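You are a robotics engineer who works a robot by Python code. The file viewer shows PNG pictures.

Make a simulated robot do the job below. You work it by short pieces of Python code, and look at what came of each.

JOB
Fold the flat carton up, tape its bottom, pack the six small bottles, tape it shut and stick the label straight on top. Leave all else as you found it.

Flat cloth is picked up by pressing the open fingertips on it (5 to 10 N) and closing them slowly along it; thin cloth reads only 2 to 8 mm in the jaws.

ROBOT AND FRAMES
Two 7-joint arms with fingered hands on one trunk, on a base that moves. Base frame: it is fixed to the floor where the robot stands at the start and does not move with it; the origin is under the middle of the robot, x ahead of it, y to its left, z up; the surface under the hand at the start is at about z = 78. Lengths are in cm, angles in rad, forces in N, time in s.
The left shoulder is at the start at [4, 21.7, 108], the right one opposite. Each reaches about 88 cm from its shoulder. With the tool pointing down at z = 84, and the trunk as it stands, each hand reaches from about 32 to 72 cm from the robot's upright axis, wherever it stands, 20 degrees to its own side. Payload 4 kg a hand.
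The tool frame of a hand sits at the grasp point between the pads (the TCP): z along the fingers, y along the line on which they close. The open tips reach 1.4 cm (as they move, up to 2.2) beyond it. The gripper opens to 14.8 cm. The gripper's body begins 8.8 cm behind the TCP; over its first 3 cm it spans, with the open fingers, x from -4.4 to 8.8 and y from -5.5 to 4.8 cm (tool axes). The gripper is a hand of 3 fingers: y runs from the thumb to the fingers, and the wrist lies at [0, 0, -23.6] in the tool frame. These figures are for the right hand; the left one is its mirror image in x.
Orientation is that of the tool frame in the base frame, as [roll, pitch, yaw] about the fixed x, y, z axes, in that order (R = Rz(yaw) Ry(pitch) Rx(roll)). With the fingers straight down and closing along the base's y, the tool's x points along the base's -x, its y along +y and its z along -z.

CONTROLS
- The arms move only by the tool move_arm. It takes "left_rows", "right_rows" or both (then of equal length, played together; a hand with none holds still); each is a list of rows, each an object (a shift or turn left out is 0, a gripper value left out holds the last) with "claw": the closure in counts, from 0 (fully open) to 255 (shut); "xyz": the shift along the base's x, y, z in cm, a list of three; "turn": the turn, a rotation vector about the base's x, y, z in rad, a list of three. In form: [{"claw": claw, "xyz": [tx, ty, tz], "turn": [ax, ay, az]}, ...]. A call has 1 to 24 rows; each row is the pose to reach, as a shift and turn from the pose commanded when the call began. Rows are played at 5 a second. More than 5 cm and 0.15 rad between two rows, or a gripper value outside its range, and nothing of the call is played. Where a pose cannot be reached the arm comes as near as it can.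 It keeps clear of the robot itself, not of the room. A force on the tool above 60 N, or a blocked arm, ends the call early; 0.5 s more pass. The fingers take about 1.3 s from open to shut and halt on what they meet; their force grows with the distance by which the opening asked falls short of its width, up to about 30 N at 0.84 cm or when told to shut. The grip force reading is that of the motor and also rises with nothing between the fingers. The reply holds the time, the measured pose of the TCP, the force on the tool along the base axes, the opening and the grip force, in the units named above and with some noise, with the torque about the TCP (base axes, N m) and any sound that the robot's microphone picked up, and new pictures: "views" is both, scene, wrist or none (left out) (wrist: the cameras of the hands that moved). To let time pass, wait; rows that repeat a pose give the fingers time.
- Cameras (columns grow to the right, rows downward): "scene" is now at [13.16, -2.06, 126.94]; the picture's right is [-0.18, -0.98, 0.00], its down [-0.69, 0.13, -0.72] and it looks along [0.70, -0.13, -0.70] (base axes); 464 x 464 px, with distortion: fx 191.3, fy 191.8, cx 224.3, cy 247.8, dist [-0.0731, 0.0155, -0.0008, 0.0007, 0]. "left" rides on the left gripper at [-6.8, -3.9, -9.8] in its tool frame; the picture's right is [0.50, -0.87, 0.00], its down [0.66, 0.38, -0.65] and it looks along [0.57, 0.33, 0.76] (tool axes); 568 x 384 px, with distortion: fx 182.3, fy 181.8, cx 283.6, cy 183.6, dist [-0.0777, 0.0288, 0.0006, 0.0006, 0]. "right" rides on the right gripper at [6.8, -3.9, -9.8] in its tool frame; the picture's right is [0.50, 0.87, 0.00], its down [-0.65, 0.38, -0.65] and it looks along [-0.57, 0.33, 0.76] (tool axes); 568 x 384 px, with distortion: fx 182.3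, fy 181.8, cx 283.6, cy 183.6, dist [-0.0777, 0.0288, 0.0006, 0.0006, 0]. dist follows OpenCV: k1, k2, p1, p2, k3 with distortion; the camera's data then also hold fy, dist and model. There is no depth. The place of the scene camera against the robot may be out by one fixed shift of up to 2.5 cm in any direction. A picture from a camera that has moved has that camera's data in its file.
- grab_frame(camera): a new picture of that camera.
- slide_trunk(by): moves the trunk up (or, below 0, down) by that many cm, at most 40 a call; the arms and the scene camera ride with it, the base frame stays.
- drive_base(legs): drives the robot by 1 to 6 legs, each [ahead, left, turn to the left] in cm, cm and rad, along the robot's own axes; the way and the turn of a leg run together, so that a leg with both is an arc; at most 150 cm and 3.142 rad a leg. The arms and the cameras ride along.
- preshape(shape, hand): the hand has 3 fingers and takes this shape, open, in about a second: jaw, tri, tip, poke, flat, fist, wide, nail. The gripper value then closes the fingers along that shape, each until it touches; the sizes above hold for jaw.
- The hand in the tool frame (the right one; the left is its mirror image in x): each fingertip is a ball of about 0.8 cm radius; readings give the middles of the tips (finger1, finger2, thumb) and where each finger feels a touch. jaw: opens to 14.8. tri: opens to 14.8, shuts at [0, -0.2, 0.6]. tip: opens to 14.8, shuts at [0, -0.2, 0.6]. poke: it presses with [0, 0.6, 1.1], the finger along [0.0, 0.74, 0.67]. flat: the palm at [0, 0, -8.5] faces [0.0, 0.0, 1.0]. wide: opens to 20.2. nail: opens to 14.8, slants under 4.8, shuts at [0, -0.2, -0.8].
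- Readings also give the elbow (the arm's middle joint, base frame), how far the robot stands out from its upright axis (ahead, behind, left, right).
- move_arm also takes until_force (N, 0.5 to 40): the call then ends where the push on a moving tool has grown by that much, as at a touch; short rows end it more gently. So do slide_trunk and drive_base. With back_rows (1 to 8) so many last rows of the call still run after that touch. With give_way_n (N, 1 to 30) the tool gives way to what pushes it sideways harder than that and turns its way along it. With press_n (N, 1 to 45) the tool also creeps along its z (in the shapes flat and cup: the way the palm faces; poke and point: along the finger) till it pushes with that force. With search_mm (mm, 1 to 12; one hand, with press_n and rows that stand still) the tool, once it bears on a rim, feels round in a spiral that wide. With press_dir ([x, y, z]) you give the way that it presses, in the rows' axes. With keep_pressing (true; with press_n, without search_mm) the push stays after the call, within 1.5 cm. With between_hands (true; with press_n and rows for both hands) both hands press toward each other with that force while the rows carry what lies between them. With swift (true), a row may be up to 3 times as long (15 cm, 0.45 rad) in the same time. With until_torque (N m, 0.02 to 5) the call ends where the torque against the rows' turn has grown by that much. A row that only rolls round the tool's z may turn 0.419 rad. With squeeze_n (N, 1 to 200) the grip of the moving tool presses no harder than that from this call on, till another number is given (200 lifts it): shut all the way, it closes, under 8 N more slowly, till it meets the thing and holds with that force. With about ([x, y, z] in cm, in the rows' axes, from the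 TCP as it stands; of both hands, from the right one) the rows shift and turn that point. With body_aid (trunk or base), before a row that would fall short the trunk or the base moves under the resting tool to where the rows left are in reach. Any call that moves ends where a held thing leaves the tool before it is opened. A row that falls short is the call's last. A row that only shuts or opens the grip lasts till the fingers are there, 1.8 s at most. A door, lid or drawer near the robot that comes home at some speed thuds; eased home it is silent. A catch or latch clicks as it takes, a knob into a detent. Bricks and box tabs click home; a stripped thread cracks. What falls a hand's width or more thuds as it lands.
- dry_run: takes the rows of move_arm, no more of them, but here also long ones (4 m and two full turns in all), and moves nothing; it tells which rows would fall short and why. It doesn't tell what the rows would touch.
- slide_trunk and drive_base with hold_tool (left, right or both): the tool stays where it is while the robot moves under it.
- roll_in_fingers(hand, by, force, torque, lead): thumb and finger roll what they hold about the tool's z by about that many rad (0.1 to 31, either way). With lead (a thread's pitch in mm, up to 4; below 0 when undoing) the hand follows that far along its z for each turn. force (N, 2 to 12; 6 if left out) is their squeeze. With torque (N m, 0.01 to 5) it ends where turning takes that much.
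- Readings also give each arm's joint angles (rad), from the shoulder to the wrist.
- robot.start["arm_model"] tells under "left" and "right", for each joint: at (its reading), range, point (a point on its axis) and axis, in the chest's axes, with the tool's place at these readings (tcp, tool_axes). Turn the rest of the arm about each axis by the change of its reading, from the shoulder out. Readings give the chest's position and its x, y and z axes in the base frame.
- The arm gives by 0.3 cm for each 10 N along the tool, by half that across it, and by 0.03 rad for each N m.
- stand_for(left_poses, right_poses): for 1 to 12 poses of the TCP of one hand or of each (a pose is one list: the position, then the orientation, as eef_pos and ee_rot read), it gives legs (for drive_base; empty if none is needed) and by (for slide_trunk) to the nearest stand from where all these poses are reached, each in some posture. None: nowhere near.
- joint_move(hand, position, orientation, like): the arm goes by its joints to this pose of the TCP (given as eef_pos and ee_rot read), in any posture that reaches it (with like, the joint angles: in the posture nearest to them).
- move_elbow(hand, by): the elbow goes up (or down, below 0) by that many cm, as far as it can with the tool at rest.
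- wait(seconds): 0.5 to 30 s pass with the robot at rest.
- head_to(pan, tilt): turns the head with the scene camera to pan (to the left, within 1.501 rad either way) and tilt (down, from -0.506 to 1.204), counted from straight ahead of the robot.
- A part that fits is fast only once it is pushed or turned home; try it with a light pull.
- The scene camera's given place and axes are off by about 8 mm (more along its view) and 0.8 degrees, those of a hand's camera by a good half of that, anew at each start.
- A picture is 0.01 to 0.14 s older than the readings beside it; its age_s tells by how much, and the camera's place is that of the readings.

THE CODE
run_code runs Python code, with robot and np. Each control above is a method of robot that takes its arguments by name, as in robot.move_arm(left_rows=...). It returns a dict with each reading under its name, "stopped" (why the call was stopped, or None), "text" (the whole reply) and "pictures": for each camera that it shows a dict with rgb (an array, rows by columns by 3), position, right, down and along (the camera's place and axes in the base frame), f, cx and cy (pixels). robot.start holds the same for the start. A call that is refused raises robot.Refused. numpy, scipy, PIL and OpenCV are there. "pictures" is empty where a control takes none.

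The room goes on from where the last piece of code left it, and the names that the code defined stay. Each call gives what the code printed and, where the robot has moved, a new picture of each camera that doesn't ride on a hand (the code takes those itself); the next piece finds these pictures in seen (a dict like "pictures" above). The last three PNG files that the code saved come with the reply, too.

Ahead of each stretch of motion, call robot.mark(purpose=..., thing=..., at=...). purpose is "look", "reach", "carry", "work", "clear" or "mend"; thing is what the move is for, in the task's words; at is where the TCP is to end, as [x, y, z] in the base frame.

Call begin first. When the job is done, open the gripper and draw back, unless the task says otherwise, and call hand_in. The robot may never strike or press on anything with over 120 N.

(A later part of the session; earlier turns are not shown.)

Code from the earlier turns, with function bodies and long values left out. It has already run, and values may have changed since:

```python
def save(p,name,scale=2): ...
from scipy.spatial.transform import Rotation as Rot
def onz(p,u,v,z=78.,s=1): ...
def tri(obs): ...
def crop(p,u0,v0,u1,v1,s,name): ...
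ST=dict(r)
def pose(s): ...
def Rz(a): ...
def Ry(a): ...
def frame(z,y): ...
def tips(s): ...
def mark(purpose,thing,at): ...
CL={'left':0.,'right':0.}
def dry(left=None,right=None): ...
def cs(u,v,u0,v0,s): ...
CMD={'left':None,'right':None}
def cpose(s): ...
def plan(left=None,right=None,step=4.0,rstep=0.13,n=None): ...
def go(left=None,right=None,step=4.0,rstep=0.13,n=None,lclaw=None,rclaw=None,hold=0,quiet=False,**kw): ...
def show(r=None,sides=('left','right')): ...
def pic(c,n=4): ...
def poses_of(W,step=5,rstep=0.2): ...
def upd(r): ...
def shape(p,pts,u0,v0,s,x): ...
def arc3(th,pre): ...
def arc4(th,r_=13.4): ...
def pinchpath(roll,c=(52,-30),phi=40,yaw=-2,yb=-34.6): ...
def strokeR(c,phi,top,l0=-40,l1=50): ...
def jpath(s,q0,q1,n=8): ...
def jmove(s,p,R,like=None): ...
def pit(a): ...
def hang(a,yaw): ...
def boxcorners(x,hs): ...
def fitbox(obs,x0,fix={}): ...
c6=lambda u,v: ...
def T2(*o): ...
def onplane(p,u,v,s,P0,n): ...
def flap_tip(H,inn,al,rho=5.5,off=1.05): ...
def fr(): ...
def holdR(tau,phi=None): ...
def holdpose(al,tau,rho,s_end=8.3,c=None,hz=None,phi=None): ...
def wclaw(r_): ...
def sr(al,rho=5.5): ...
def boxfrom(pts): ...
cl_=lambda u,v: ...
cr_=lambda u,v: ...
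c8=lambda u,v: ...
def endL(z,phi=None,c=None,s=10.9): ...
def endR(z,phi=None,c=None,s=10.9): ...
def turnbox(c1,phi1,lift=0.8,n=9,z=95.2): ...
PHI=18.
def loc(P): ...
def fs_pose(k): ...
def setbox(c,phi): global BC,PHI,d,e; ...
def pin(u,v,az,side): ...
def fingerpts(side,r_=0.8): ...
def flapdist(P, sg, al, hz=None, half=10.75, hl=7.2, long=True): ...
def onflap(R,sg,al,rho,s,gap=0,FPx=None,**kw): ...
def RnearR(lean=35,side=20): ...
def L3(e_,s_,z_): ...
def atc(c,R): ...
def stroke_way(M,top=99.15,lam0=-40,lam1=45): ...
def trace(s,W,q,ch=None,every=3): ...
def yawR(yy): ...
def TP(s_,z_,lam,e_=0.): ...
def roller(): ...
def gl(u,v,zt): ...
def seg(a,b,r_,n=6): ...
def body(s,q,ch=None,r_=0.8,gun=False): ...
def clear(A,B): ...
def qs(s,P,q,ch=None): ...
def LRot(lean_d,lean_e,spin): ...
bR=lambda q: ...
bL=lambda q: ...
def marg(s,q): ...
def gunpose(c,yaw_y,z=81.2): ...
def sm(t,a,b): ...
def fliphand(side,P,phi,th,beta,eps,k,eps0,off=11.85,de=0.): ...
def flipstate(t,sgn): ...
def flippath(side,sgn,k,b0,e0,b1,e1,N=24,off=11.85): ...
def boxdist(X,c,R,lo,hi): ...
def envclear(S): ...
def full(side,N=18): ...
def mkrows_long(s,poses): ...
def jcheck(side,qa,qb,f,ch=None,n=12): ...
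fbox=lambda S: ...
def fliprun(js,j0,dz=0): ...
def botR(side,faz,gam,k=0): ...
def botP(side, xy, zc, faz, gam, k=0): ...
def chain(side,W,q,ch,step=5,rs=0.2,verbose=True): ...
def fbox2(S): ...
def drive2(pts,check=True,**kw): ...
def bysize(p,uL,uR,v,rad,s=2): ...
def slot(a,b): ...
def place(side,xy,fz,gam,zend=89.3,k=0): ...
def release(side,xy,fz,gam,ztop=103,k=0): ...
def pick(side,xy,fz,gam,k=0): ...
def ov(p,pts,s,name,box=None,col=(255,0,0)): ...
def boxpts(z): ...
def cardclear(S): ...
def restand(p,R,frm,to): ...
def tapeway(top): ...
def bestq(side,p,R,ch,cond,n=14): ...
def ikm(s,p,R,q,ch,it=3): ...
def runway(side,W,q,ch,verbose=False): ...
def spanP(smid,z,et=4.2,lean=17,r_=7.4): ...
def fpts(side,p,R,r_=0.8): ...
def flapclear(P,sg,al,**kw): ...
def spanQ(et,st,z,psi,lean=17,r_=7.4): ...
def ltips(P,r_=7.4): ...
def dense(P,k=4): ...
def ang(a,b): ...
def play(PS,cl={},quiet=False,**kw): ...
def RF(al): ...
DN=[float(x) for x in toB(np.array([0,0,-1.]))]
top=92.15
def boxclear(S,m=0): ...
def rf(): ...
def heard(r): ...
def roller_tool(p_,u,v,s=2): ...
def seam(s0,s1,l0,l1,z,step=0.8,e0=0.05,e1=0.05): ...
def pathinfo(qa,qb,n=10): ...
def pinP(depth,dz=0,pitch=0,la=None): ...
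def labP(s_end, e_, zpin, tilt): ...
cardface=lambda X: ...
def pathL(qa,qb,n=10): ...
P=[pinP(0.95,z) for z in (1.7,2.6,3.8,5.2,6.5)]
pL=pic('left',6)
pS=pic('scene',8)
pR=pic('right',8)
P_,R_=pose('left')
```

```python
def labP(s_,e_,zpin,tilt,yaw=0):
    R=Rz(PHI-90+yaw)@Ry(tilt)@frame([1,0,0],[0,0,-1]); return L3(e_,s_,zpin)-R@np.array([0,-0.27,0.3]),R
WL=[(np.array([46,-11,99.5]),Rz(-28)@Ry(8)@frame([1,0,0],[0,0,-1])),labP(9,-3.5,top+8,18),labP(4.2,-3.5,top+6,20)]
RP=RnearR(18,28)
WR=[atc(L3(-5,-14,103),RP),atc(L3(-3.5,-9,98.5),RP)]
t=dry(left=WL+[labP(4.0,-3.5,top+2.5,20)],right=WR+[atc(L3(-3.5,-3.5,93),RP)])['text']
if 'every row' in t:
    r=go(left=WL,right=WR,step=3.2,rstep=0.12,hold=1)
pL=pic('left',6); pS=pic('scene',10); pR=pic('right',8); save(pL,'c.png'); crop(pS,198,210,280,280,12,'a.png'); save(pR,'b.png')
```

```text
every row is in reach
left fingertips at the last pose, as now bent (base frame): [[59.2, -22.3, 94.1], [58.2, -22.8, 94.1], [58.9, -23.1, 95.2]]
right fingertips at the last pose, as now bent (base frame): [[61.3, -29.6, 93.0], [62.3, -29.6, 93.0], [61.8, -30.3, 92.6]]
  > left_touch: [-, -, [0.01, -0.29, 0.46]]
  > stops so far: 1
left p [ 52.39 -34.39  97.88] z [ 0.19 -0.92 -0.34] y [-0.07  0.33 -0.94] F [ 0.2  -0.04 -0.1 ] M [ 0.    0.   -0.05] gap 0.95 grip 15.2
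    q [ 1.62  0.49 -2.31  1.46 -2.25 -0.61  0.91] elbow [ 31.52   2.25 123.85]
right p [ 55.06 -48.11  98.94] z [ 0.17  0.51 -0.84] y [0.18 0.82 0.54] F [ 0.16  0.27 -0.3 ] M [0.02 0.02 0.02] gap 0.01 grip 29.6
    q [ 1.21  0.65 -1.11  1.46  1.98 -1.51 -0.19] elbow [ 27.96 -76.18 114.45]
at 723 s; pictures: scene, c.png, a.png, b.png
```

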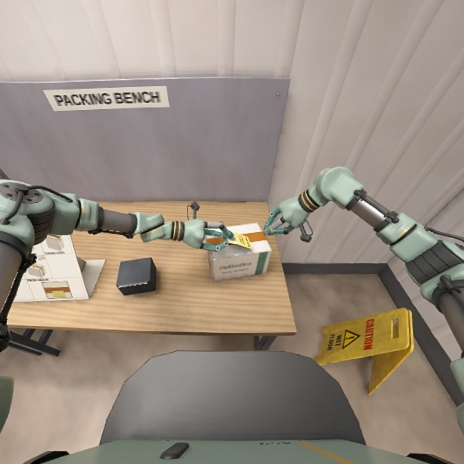

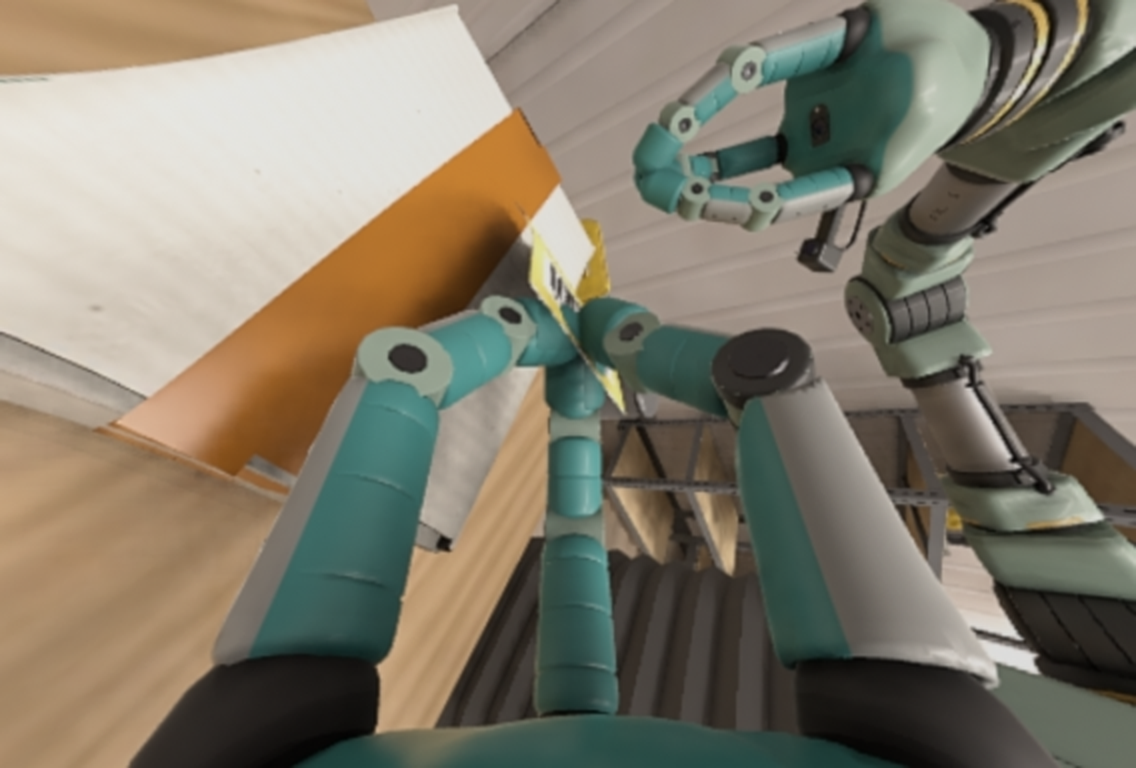

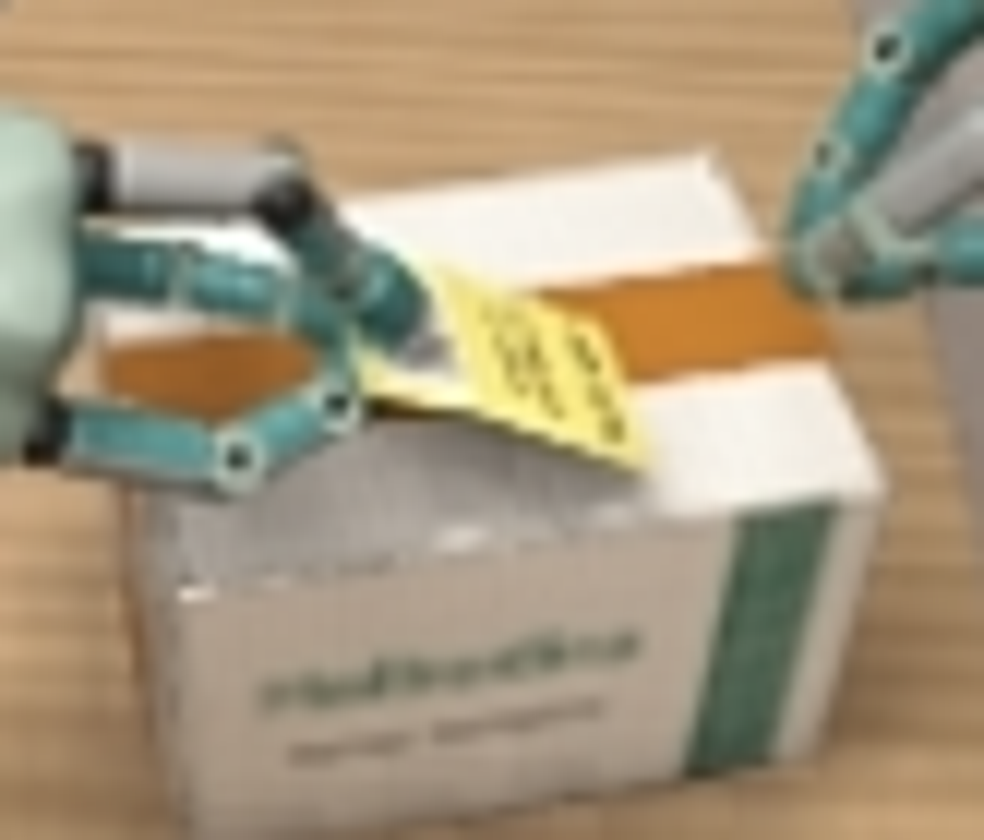

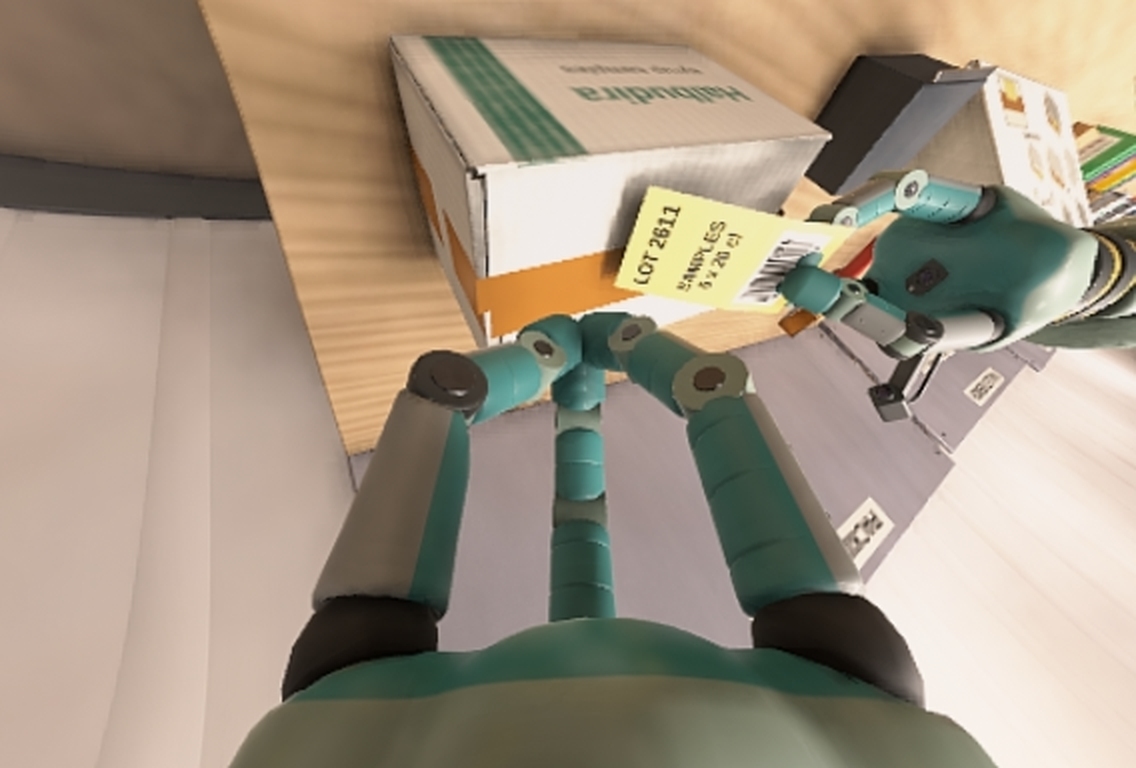

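```python
sc=lambda u,v: (pS,*cs(u,v,198,210,12))
L={}
for nm,uS,uR in [('free near',(645,473),(650,186)),('free far',(592,320),(615,286)),('pinch near',(362,392),(848,227))]:
    X,res=tri([sc(*uS),(pR,*uR,2)]); L[nm]=X; print(nm,loc(X),np.round(res,2))
X,res=tri([(pR,848,227,2),(pL,626-11,411+13,2)]); print('pinch near r+l',loc(X),np.round(res,2))
X,res=tri([(pR,615,286,2),(pL,518-11,205+13,2)]); print('free far r+l',loc(X),np.round(res,2))
print('label axis',ang(L['free near'],L['pinch near']),'end',ang(L['free near'],L['free far'])+90)
for nm,uS,uR in [('NR',(886,490),(468,168)),('NL',(170,600),(831,136))]:
    X,res=tri([sc(*uS),(pR,*uR,2)]); L[nm]=X; print(nm,loc(X),np.round(res,2))
print('box',ang(L['NR'],L['NL']))
a=onz(pR,476,280,92.15,2); b=onz(pR,622,247,92.15,2); print('tape',loc(a),loc(b),ang(a,b))
a=onz(pR,468,168,92.1,2); b=onz(pR,831,136,92.1,2); print('edge r',loc(a),loc(b),ang(a,b))
a=onz(pL,520-11,108+13,92.15,2); b=onz(pL,110-11,428+13,92.15,2); print('tape l',loc(a),loc(b),ang(a,b))
```

```text
free near [-6.47 -3.56 93.45] [0.03 0.03]
free far [-0.51 -3.63 93.53] [0.1 0.1]
pinch near [-6.28  4.77 98.23] [0.04 0.04]
pinch near r+l [-6.4   4.97 98.28] [0.19 0.19]
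free far r+l [-0.51 -3.33 93.19] [0.21 0.21]
label axis 10.513574154040569 end 11.083534066567935
NR [ -7.27 -10.88  91.98] [0.02 0.02]
NL [-7.22 10.4  92.  ] [0.11 0.11]
box 11.66495027203996
tape [ -2.04 -10.94  92.15] [-2.03 -2.79 92.15] 11.706025063150605
edge r [ -7.32 -10.91  92.1 ] [-7.16 10.34 92.1 ] 11.35985286026768
tape l [ 2.52 -9.7  92.15] [ 2.78 11.61 92.15] 11.090475336965824
at 723 s; pictures: none, as the robot has not moved
```

```python
mark('work','label',labP(3.55,-3.5,top+2.6,20)[0])
PL=[labP(s_,-3.5,top+z_,20,0.6) for s_,z_ in [(3.4,5.7),(2.7,5.3),(2.6,4.8),(2.85,4.25),(3.1,3.7),(3.35,3.15),(3.55,2.65)]]
PR_=poses_of([cpose('right'),atc(L3(-3.5,-5.5,97),RP),atc(L3(-3.5,-3.9,95.2),RP)],1.0,0.2)[1:]; print(len(PR_))
n=max(len(PL),len(PR_))+2; PL+=[PL[-1]]*(n-len(PL)); PR_+=[PR_[-1]]*(n-len(PR_))
r=play({'left':PL,'right':PR_})
pL=pic('left',6); pS=pic('scene',10); pR=pic('right',8); save(pL,'c.png'); crop(pS,198,210,280,280,12,'a.png'); save(pR,'b.png')
```

```text
7
  > left_mean force: [-0.01, -0.21, 0.0]
  > left_touch: [-, -, [-0.01, -0.32, 0.36]]
  > right_mean force: [0.34, 0.28, 0.23]
  > stops so far: 1
left p [ 52.49 -34.87  94.62] z [ 0.2  -0.92 -0.34] y [-0.08  0.33 -0.94] F [ 0.03 -0.31  0.8 ] M [0.01 0.03 0.02] gap 0.95 grip 15.1
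    q [ 1.54  0.46 -2.29  1.4  -2.24 -0.62  0.87] elbow [ 31.84   1.42 120.77]
right p [ 54.11 -43.05  95.57] z [ 0.17  0.51 -0.84] y [0.19 0.82 0.54] F [-0.02 -0.1  -1.  ] M [ 0.02 -0.    0.04] gap 0.01 grip 29.9
    q [ 1.16  0.57 -1.14  1.5   1.85 -1.43 -0.12] elbow [ 28.75 -73.74 112.25]
at 725 s; pictures: scene, c.png, a.png, b.png
```

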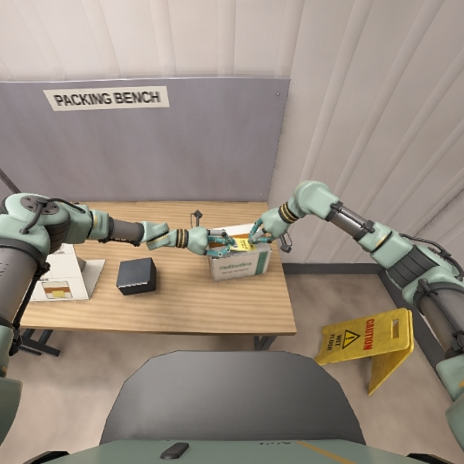

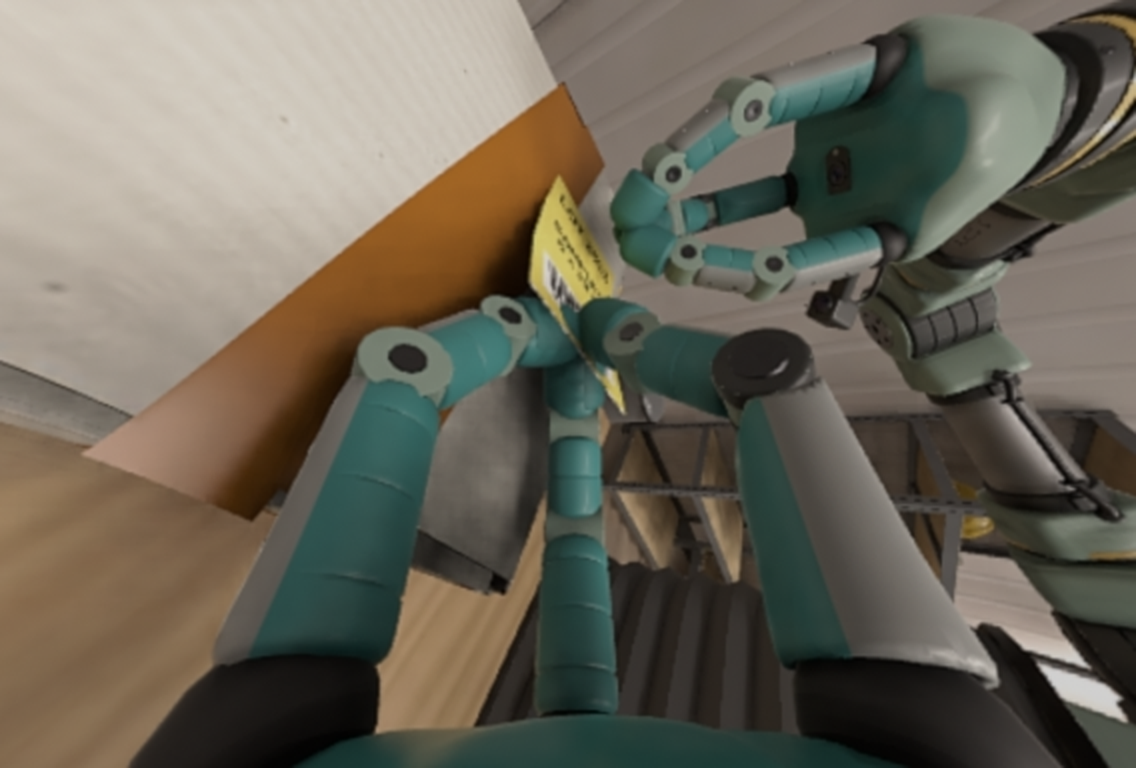

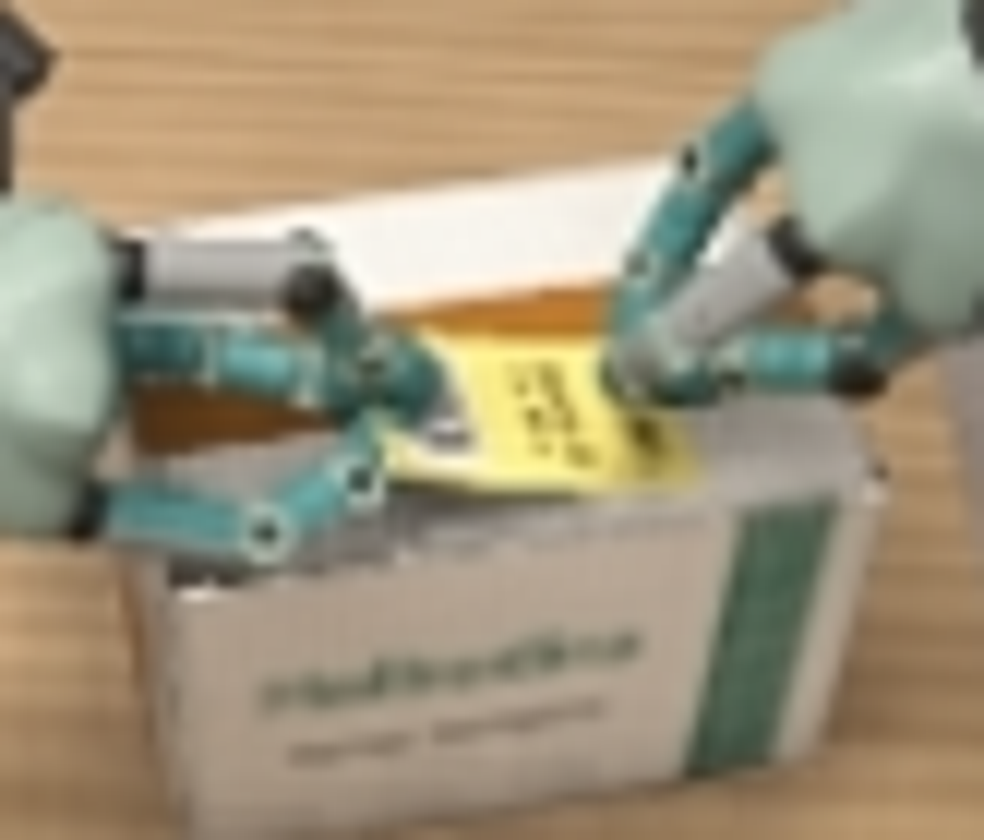

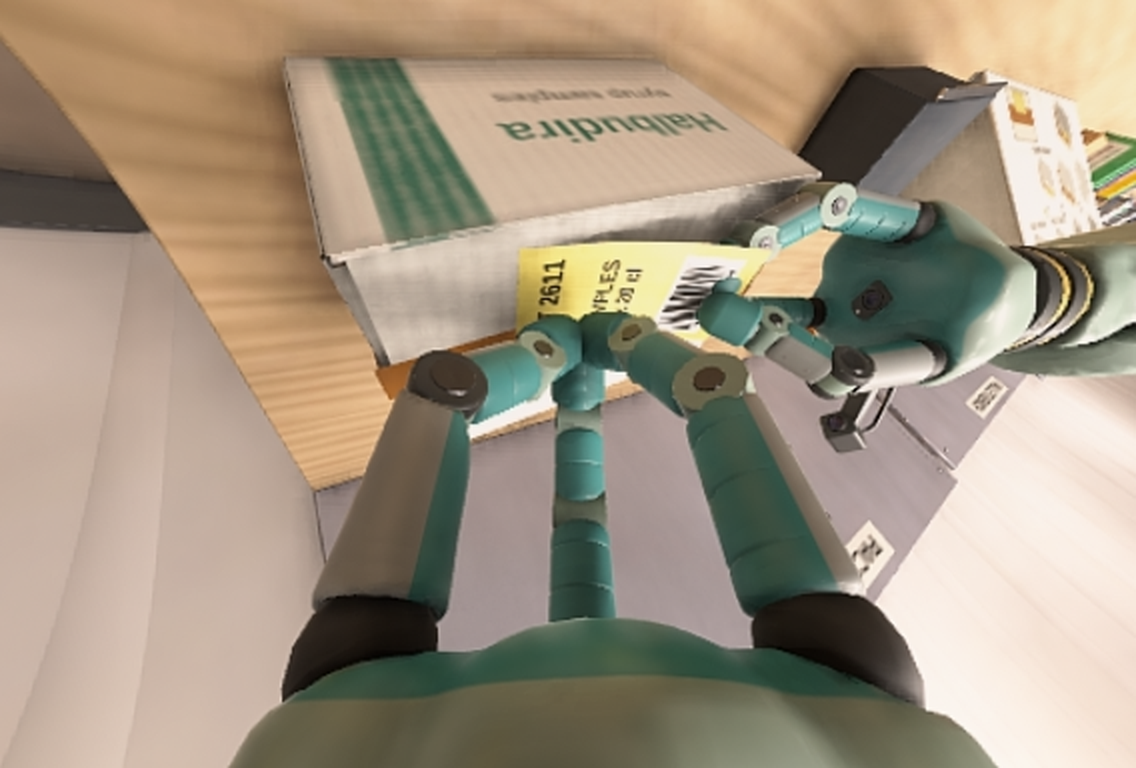

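```python
sc=lambda u,v: (pS,*cs(u,v,198,210,12))
A,res=tri([sc(700,486),(pR,521,249,2)]); print('free near',loc(A),np.round(res,2))
B,res=tri([sc(372,470),(pR,772,250,2)]); print('pinch near',loc(B),np.round(res,2))
B2,res=tri([(pR,772,250,2),(pL,626-11,411+13,2)]); print('pinch near r+l',loc(B2),np.round(res,2))
a=onz(pR,521,249,92.25,2); b=onz(pR,516,330,92.25,2); print('end edge',loc(a),loc(b),ang(a,b)+90)
print('axis',ang(A,B),ang(A,B2))
a=onz(pR,330,257,92.1,2); b=onz(pR,821,175,92.1,2); print('box edge',loc(a),loc(b),ang(a,b))
print(loc(onz(pL,560-11,175+13,92.25,2)))
```

```text
free near [-6.61 -5.29 92.52] [0.06 0.06]
pinch near [-6.25  4.43 94.91] [0.07 0.07]
pinch near r+l [-6.49  4.31 95.01] [0.12 0.12]
end edge [-6.45 -5.18 92.25] [-2.29 -5.23 92.25] 11.042466163080604
axis 9.65562865756253 11.100952179822926
box edge [ -7.42 -10.5   92.1 ] [-7.32 10.01 92.1 ] 11.506033462020412
[-0.36 -4.54 92.25]
at 725 s; pictures: none, as the robot has not moved
```

```python
r=go(right=[atc(L3(-3.4,-3.3,93.7),RP)],step=0.8,quiet=True); print([loc(t) for t in tips('right')])
CMD['right']=None
r=upd(robot.move_arm(right_rows=[{}]*8,press_n=9,press_dir=DN,keep_pressing=True)); show(r); print([loc(t) for t in tips('right')])
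pL=pic('left',6); pS=pic('scene',10); pR=pic('right',8); save(pL,'c.png'); crop(pS,198,210,280,280,12,'a.png'); save(pR,'b.png')
```

```text
[array([-3.75, -2.9 , 93.62]), array([-2.9 , -3.38, 93.62]), array([-3.59, -3.95, 93.23])]
  > left_mean force: [0.14, 0.34, 0.15]
  > left_touch: [-, -, [0.05, -0.29, 0.42]]
  > right_mean force: [-0.89, -1.92, 6.94]
  > stops so far: 1
left p [ 52.61 -34.99  94.71] z [ 0.2  -0.92 -0.34] y [-0.08  0.33 -0.94] F [-0.53 -0.09 -1.2 ] M [-0.01  0.02  0.  ] gap 0.95 grip 15.1
    q [ 1.54  0.46 -2.29  1.4  -2.24 -0.62  0.87] elbow [ 31.84   1.42 120.77]
right p [ 54.05 -42.46  93.69] z [ 0.17  0.52 -0.84] y [0.19 0.82 0.54] F [-2.12 -3.12  8.9 ] M [0.02 0.06 0.05] gap 0.01 grip 30.3
    q [ 1.12  0.55 -1.14  1.48  1.82 -1.4  -0.15] elbow [ 28.44 -72.87 110.93]
[array([-3.59, -2.94, 93.37]), array([-2.77, -3.4 , 93.49]), array([-3.57, -3.78, 93.16])]
at 728 s; pictures: scene, c.png, a.png, b.png
```

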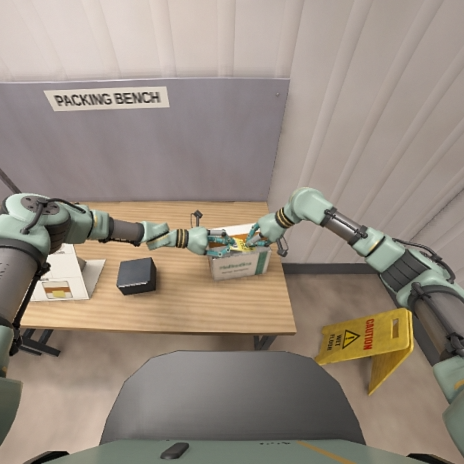

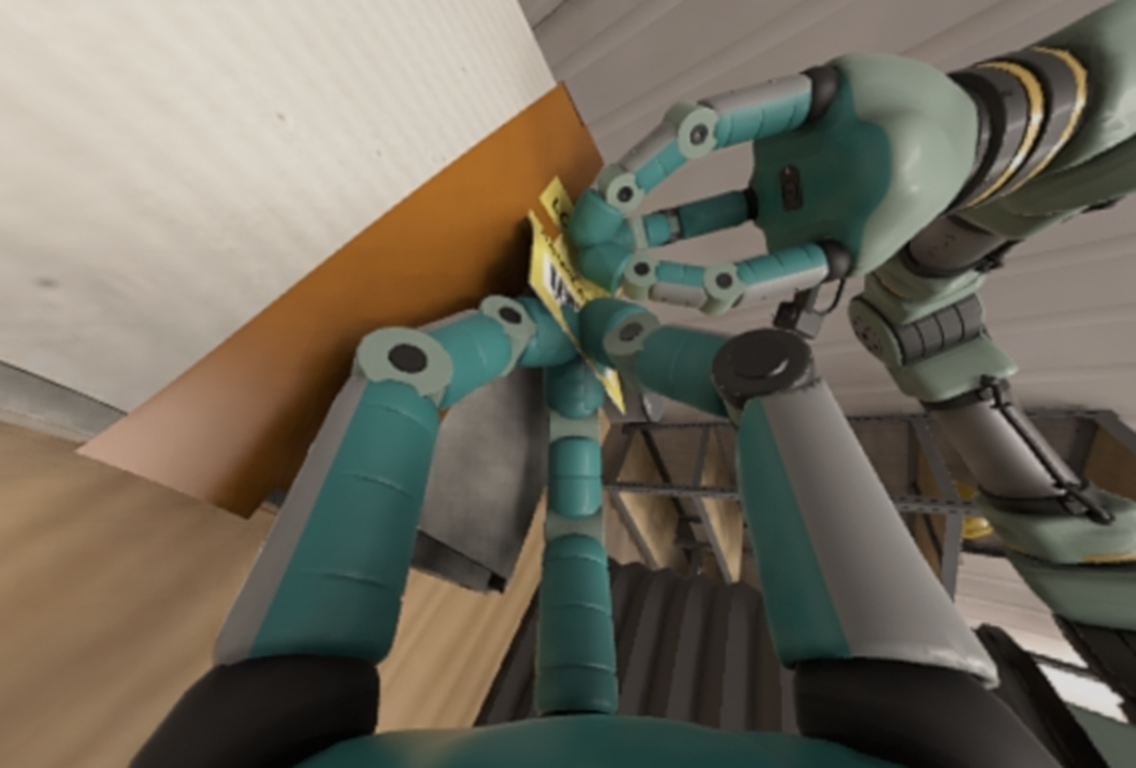

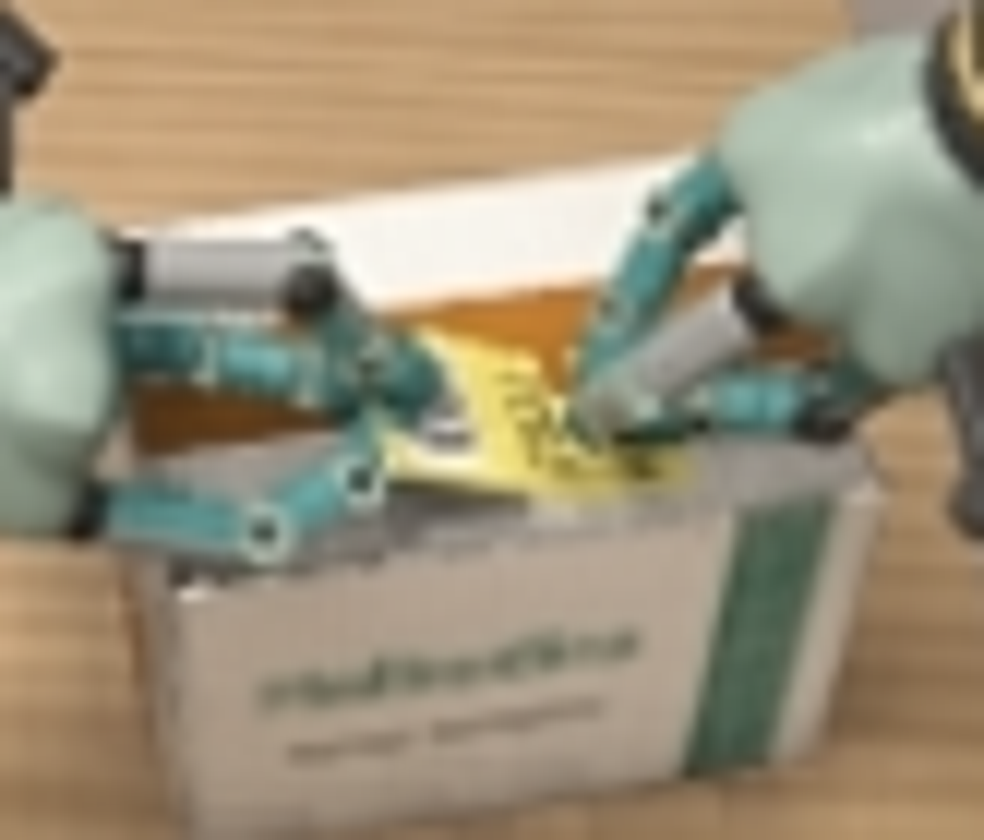

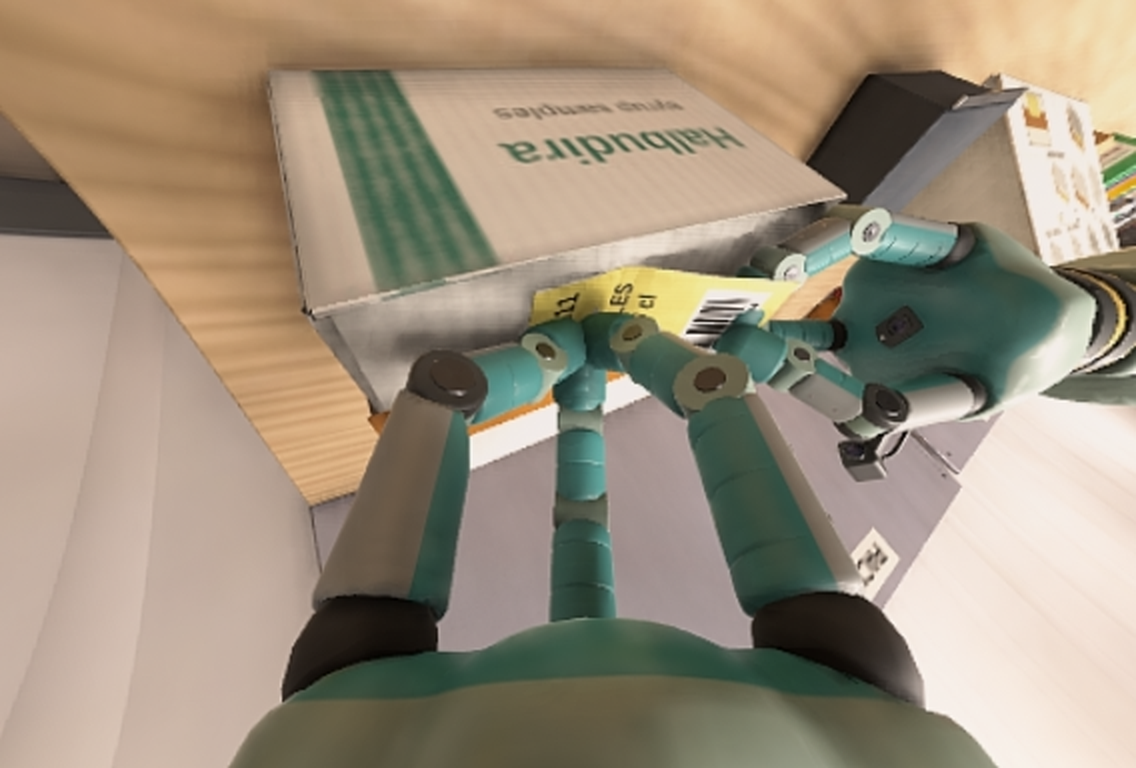

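```python
mark('clear','label',labP(16,-3.5,top+9,25)[0])
PL=[labP(s_,-3.5,top+z_,20,0.6) for s_,z_ in [(3.55,2.7),(3.55,2.85),(3.7,2.95),(4.4,2.95),(5.3,2.95),(6.5,3.0),(8,3.3),(10,4.2),(12.5,6),(15,8.5)]]
cl=[wclaw(1.25),wclaw(1.6),wclaw(1.75)]+[wclaw(1.75)]*7; CL['left']=wclaw(1.75)
r=play({'left':PL},{'left':cl}); show(None,['right'])
pL=pic('left',6); pS=pic('scene',10); pR=pic('right',8); save(pL,'c.png'); crop(pS,198,210,280,280,12,'a.png'); save(pR,'b.png')
```

```text
> stops so far: 1
left p [ 50.19 -23.63 100.43] z [ 0.2  -0.92 -0.34] y [-0.08  0.33 -0.94] F [0.09 0.39 1.2 ] M [0.02 0.01 0.02] gap 1.94 grip 0.1
    q [ 1.76  0.7  -2.44  1.55 -2.32 -0.78  1.01] elbow [ 27.07   9.12 127.39]
right p [ 53.86 -42.3   93.7 ] z [ 0.17  0.52 -0.84] y [0.19 0.82 0.54] F [-1.65 -0.05  9.6 ] M [0.08 0.07 0.  ] gap 0.01 grip 30.0
    q [ 1.12  0.55 -1.14  1.48  1.82 -1.4  -0.15] elbow [ 28.54 -72.92 110.85]
at 731 s; pictures: scene, c.png, a.png, b.png
```

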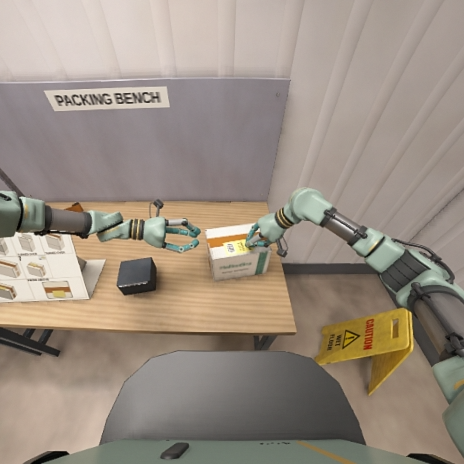

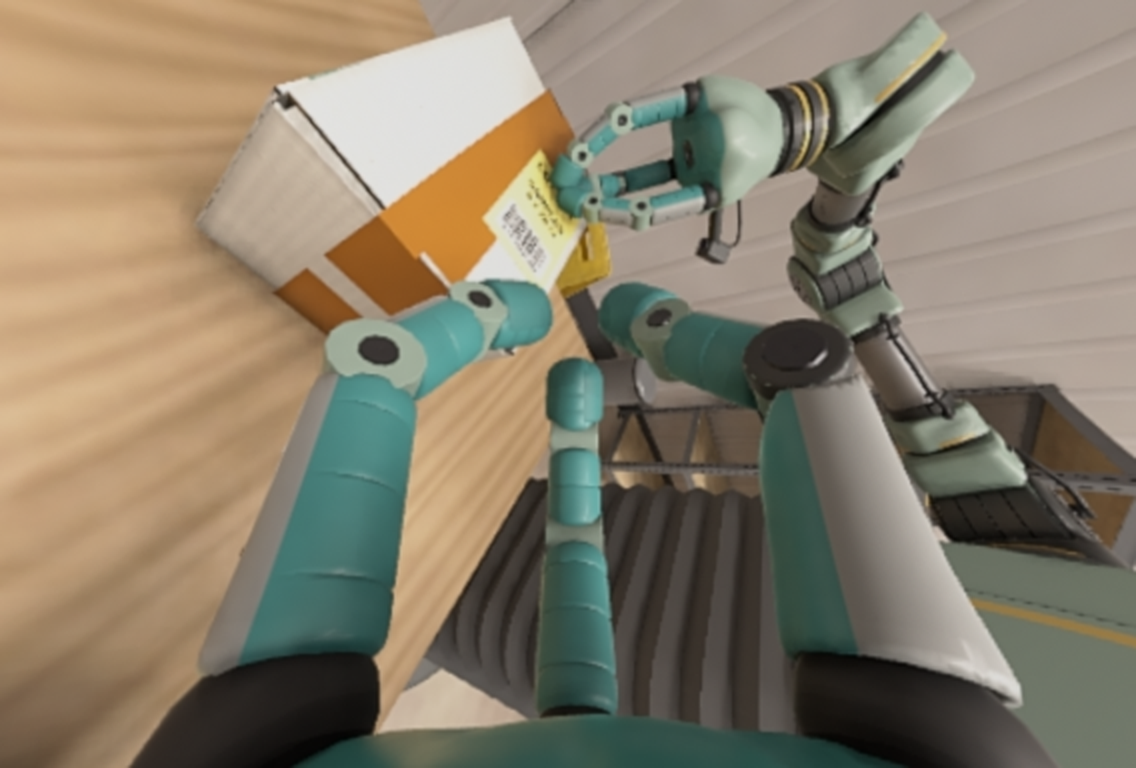

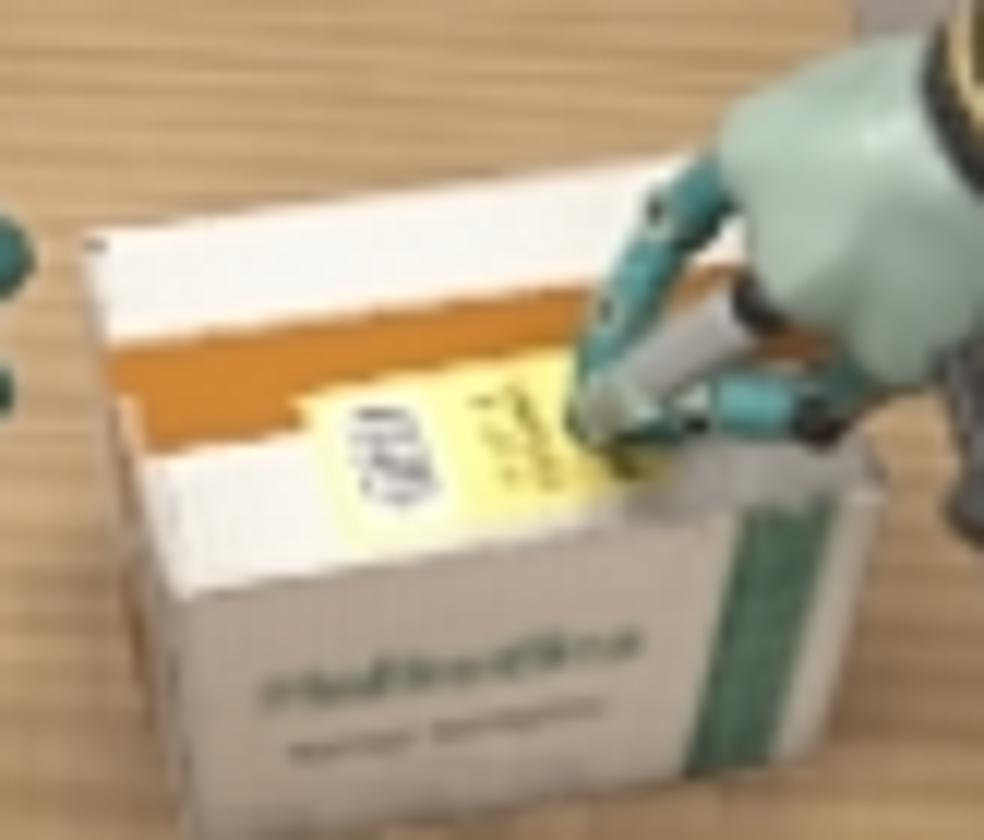

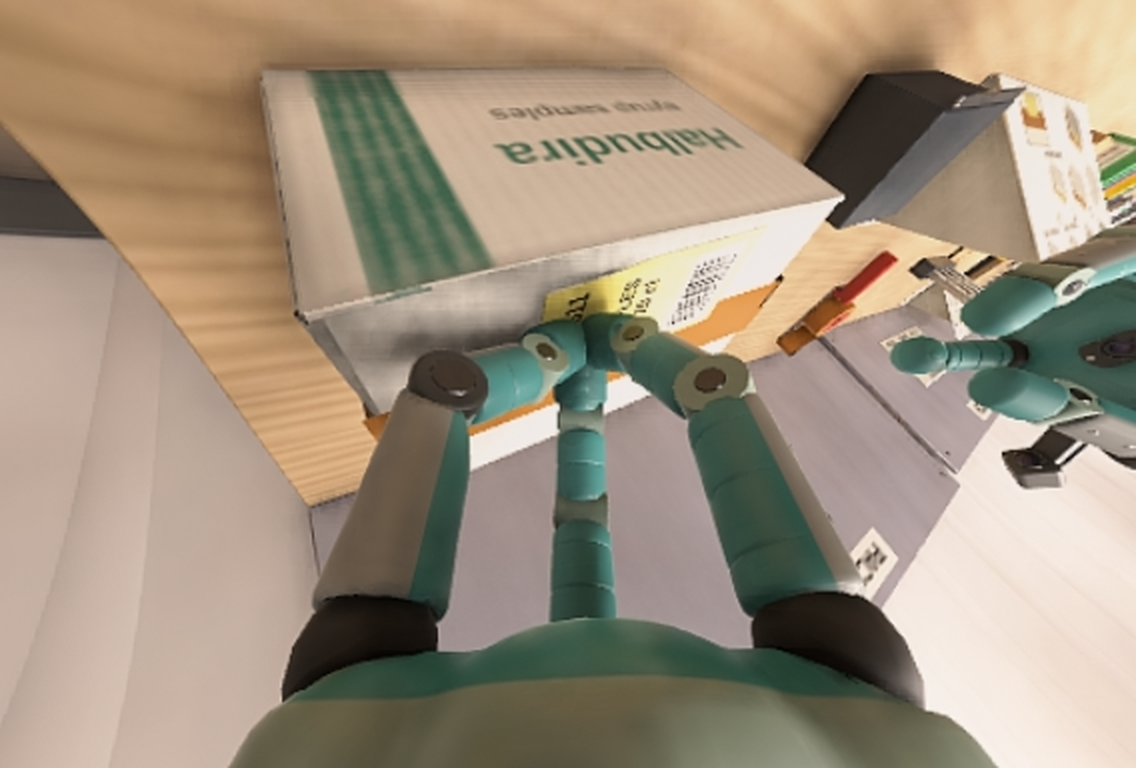

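```python
crop(pR,255,95,405,185,7,'b.png'); crop(pL,230,60,310,150,10,'c.png')
a=onz(pR,546,293,92.25,2); b=onz(pR,765,227,92.25,2); print('near edge',loc(a),loc(b),ang(a,b))
a=onz(pR,305,318,92.1,2); b=onz(pR,843,197,92.1,2); print('box edge',loc(a),loc(b),ang(a,b))
a=onz(pL,541-11,150+13,92.25,2); b=onz(pL,483-11,219+13,92.25,2); print('far edge',loc(a),loc(b),ang(a,b))
a=onz(pL,548-11,90+13,92.15,2); b=onz(pL,378-11,214+13,92.15,2); print('tape edge',loc(a),loc(b),ang(a,b))
```

```text
near edge [-6.08 -4.4  92.25] [-6.67  5.24 92.25] 15.30211091524265
box edge [ -7.3 -10.6  92.1] [-7.26 10.18 92.1 ] 11.682114985629866
far edge [-0.4  -2.66 92.25] [-0.74  6.62 92.25] 13.885197061767627
tape edge [ 2.35 -8.3  92.15] [ 2.64 11.73 92.15] 10.959683854644098
at 731 s; pictures: b.png, c.png
```

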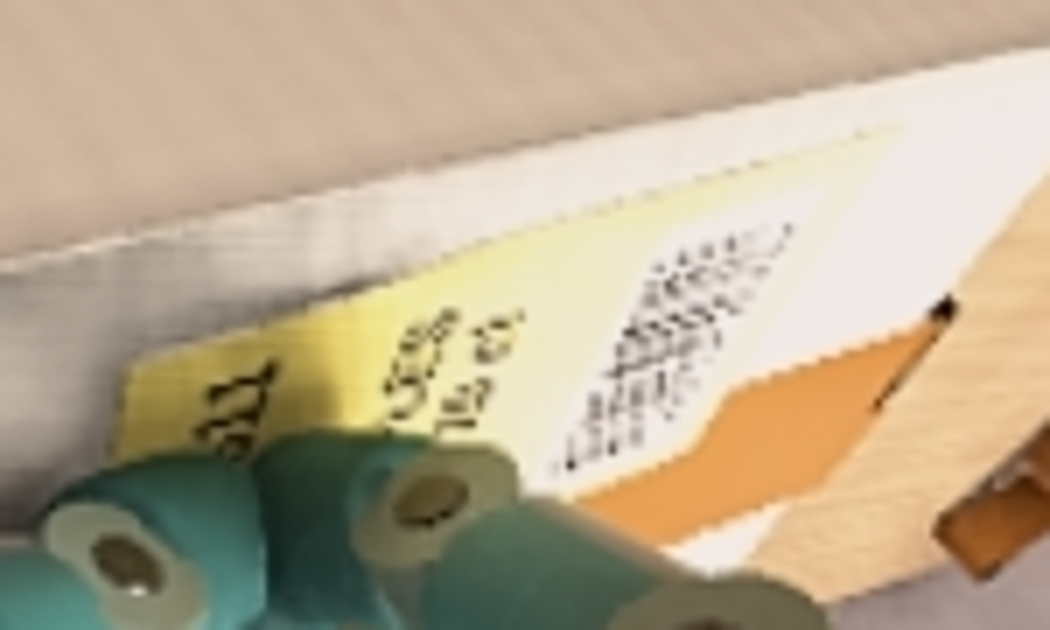

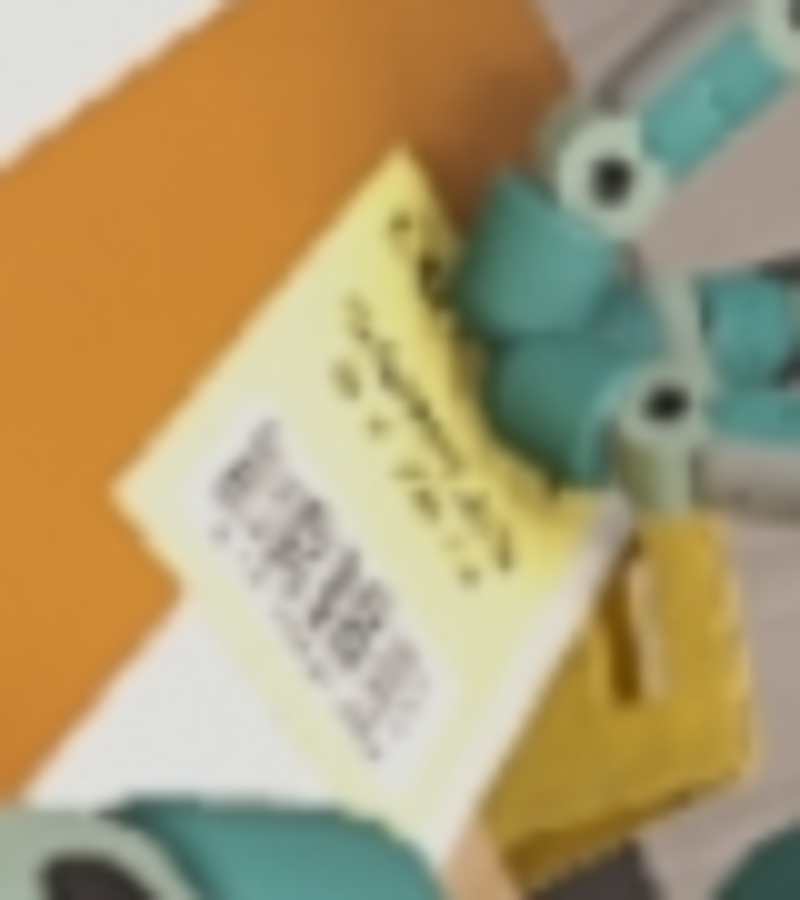

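```python
RLp=LRot(38,0,0)
mark('work','label',atc(L3(-3.8,4.0,93.2),RLp)[0])
W=[atc(L3(-3.8,8,99.5),LRot(48,0,0)),atc(L3(-3.9,4.2,96),RLp),atc(L3(-3.9,4.0,93.9),RLp)]
print(np.degrees(np.linalg.norm(Rot.from_matrix(RLp@pose('left')[1].T).as_rotvec())))
# keep the thumb on top so that the hand need not spin
RLq=Rz(PHI-90)@Ry(52)@frame([1,0,0],[0,0,-1])
print(np.degrees(np.linalg.norm(Rot.from_matrix(RLq@pose('left')[1].T).as_rotvec())))
W=[atc(L3(-3.8,9,99.5),Rz(PHI-90)@Ry(40)@frame([1,0,0],[0,0,-1])),atc(L3(-3.9,4.4,96),RLq),atc(L3(-3.9,4.0,93.9),RLq)]
t=dry(left=W+[atc(L3(-3.9,1.0,93.2),RLq)])['text']
qq,o=runway('left',[pose('left')]+W,np.array(ST['left_joint angles']),None,True)
print(clear(bL(qq),body('right',np.array(ST['right_joint angles']))))
```

```text
121.9797219367268
31.999945910601138
every row is in reach
left fingertips at the last pose, as now bent (base frame): [[60.7, -24.4, 92.6], [58.0, -25.8, 92.7], [60.2, -26.9, 94.2]]
    0 [-3.8   9.46 99.89] [ 1.92  0.44 -2.53  1.58 -2.64 -0.49  1.37] elb [ 31.   1. 133.] 0.04
    1 [-3.9   4.77 96.47] [ 1.89  0.25 -2.55  1.57 -2.63 -0.28  1.35] elb [ 33.  -5. 133.] -2.2
    2 [-3.9   4.37 94.37] [ 1.85  0.24 -2.55  1.57 -2.54 -0.22  1.22] elb [ 33.  -5. 131.] -2.4
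(np.float64(2.9), np.int64(35), np.int64(21))
at 731 s; pictures: scene
```

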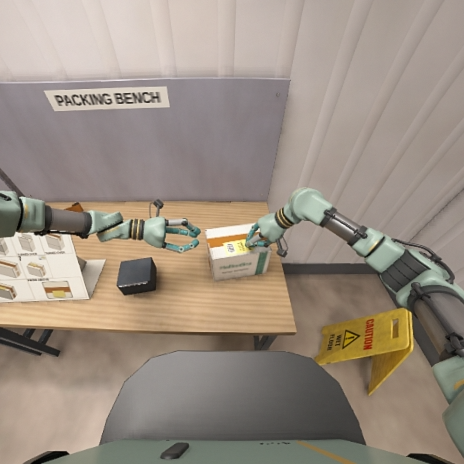

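```python
RLq=Rz(PHI-90)@Ry(44)@frame([1,0,0],[0,0,-1])
W=[atc(L3(-3.8,10,99.8),Rz(PHI-90)@Ry(32)@frame([1,0,0],[0,0,-1])),atc(L3(-3.9,4.6,96.5),RLq),atc(L3(-3.9,3.9,94.0),RLq)]
PS,N=plan(left=W,step=1.8,rstep=0.08)
r=play({'left':PS['left']+[PS['left'][-1]]},{'left':[wclaw(1.3),wclaw(0.9)]+[255]*(N-1)}); CL['left']=255
print([loc(t) for t in tips('left')],ST['left_fingertips'])
CMD['left']=None; z0=loc(tips('left').mean(0)); print(z0)
pL=pic('left',4); save(pL,'c.png')
```

```text
> stops so far: 1
left p [ 52.12 -34.63  94.49] z [ 0.15 -0.7  -0.7 ] y [-0.14  0.68 -0.72] F [0.74 0.56 0.2 ] M [-0.02 -0.02  0.01] gap 0.0 grip 15.5
    q [ 1.82  0.27 -2.54  1.48 -2.58 -0.4   1.32] elbow [ 33.59  -4.8  130.71]
[array([-3.25,  4.09, 93.85]), array([-4.34,  4.16, 93.88]), array([-3.75,  3.46, 94.57])] [[-0.55, 0.29, 0.62], [0.54, 0.32, 0.54], [-0.05, -0.66, 0.57]]
[-3.78  3.9  94.1 ]
at 734 s; pictures: scene, c.png
```

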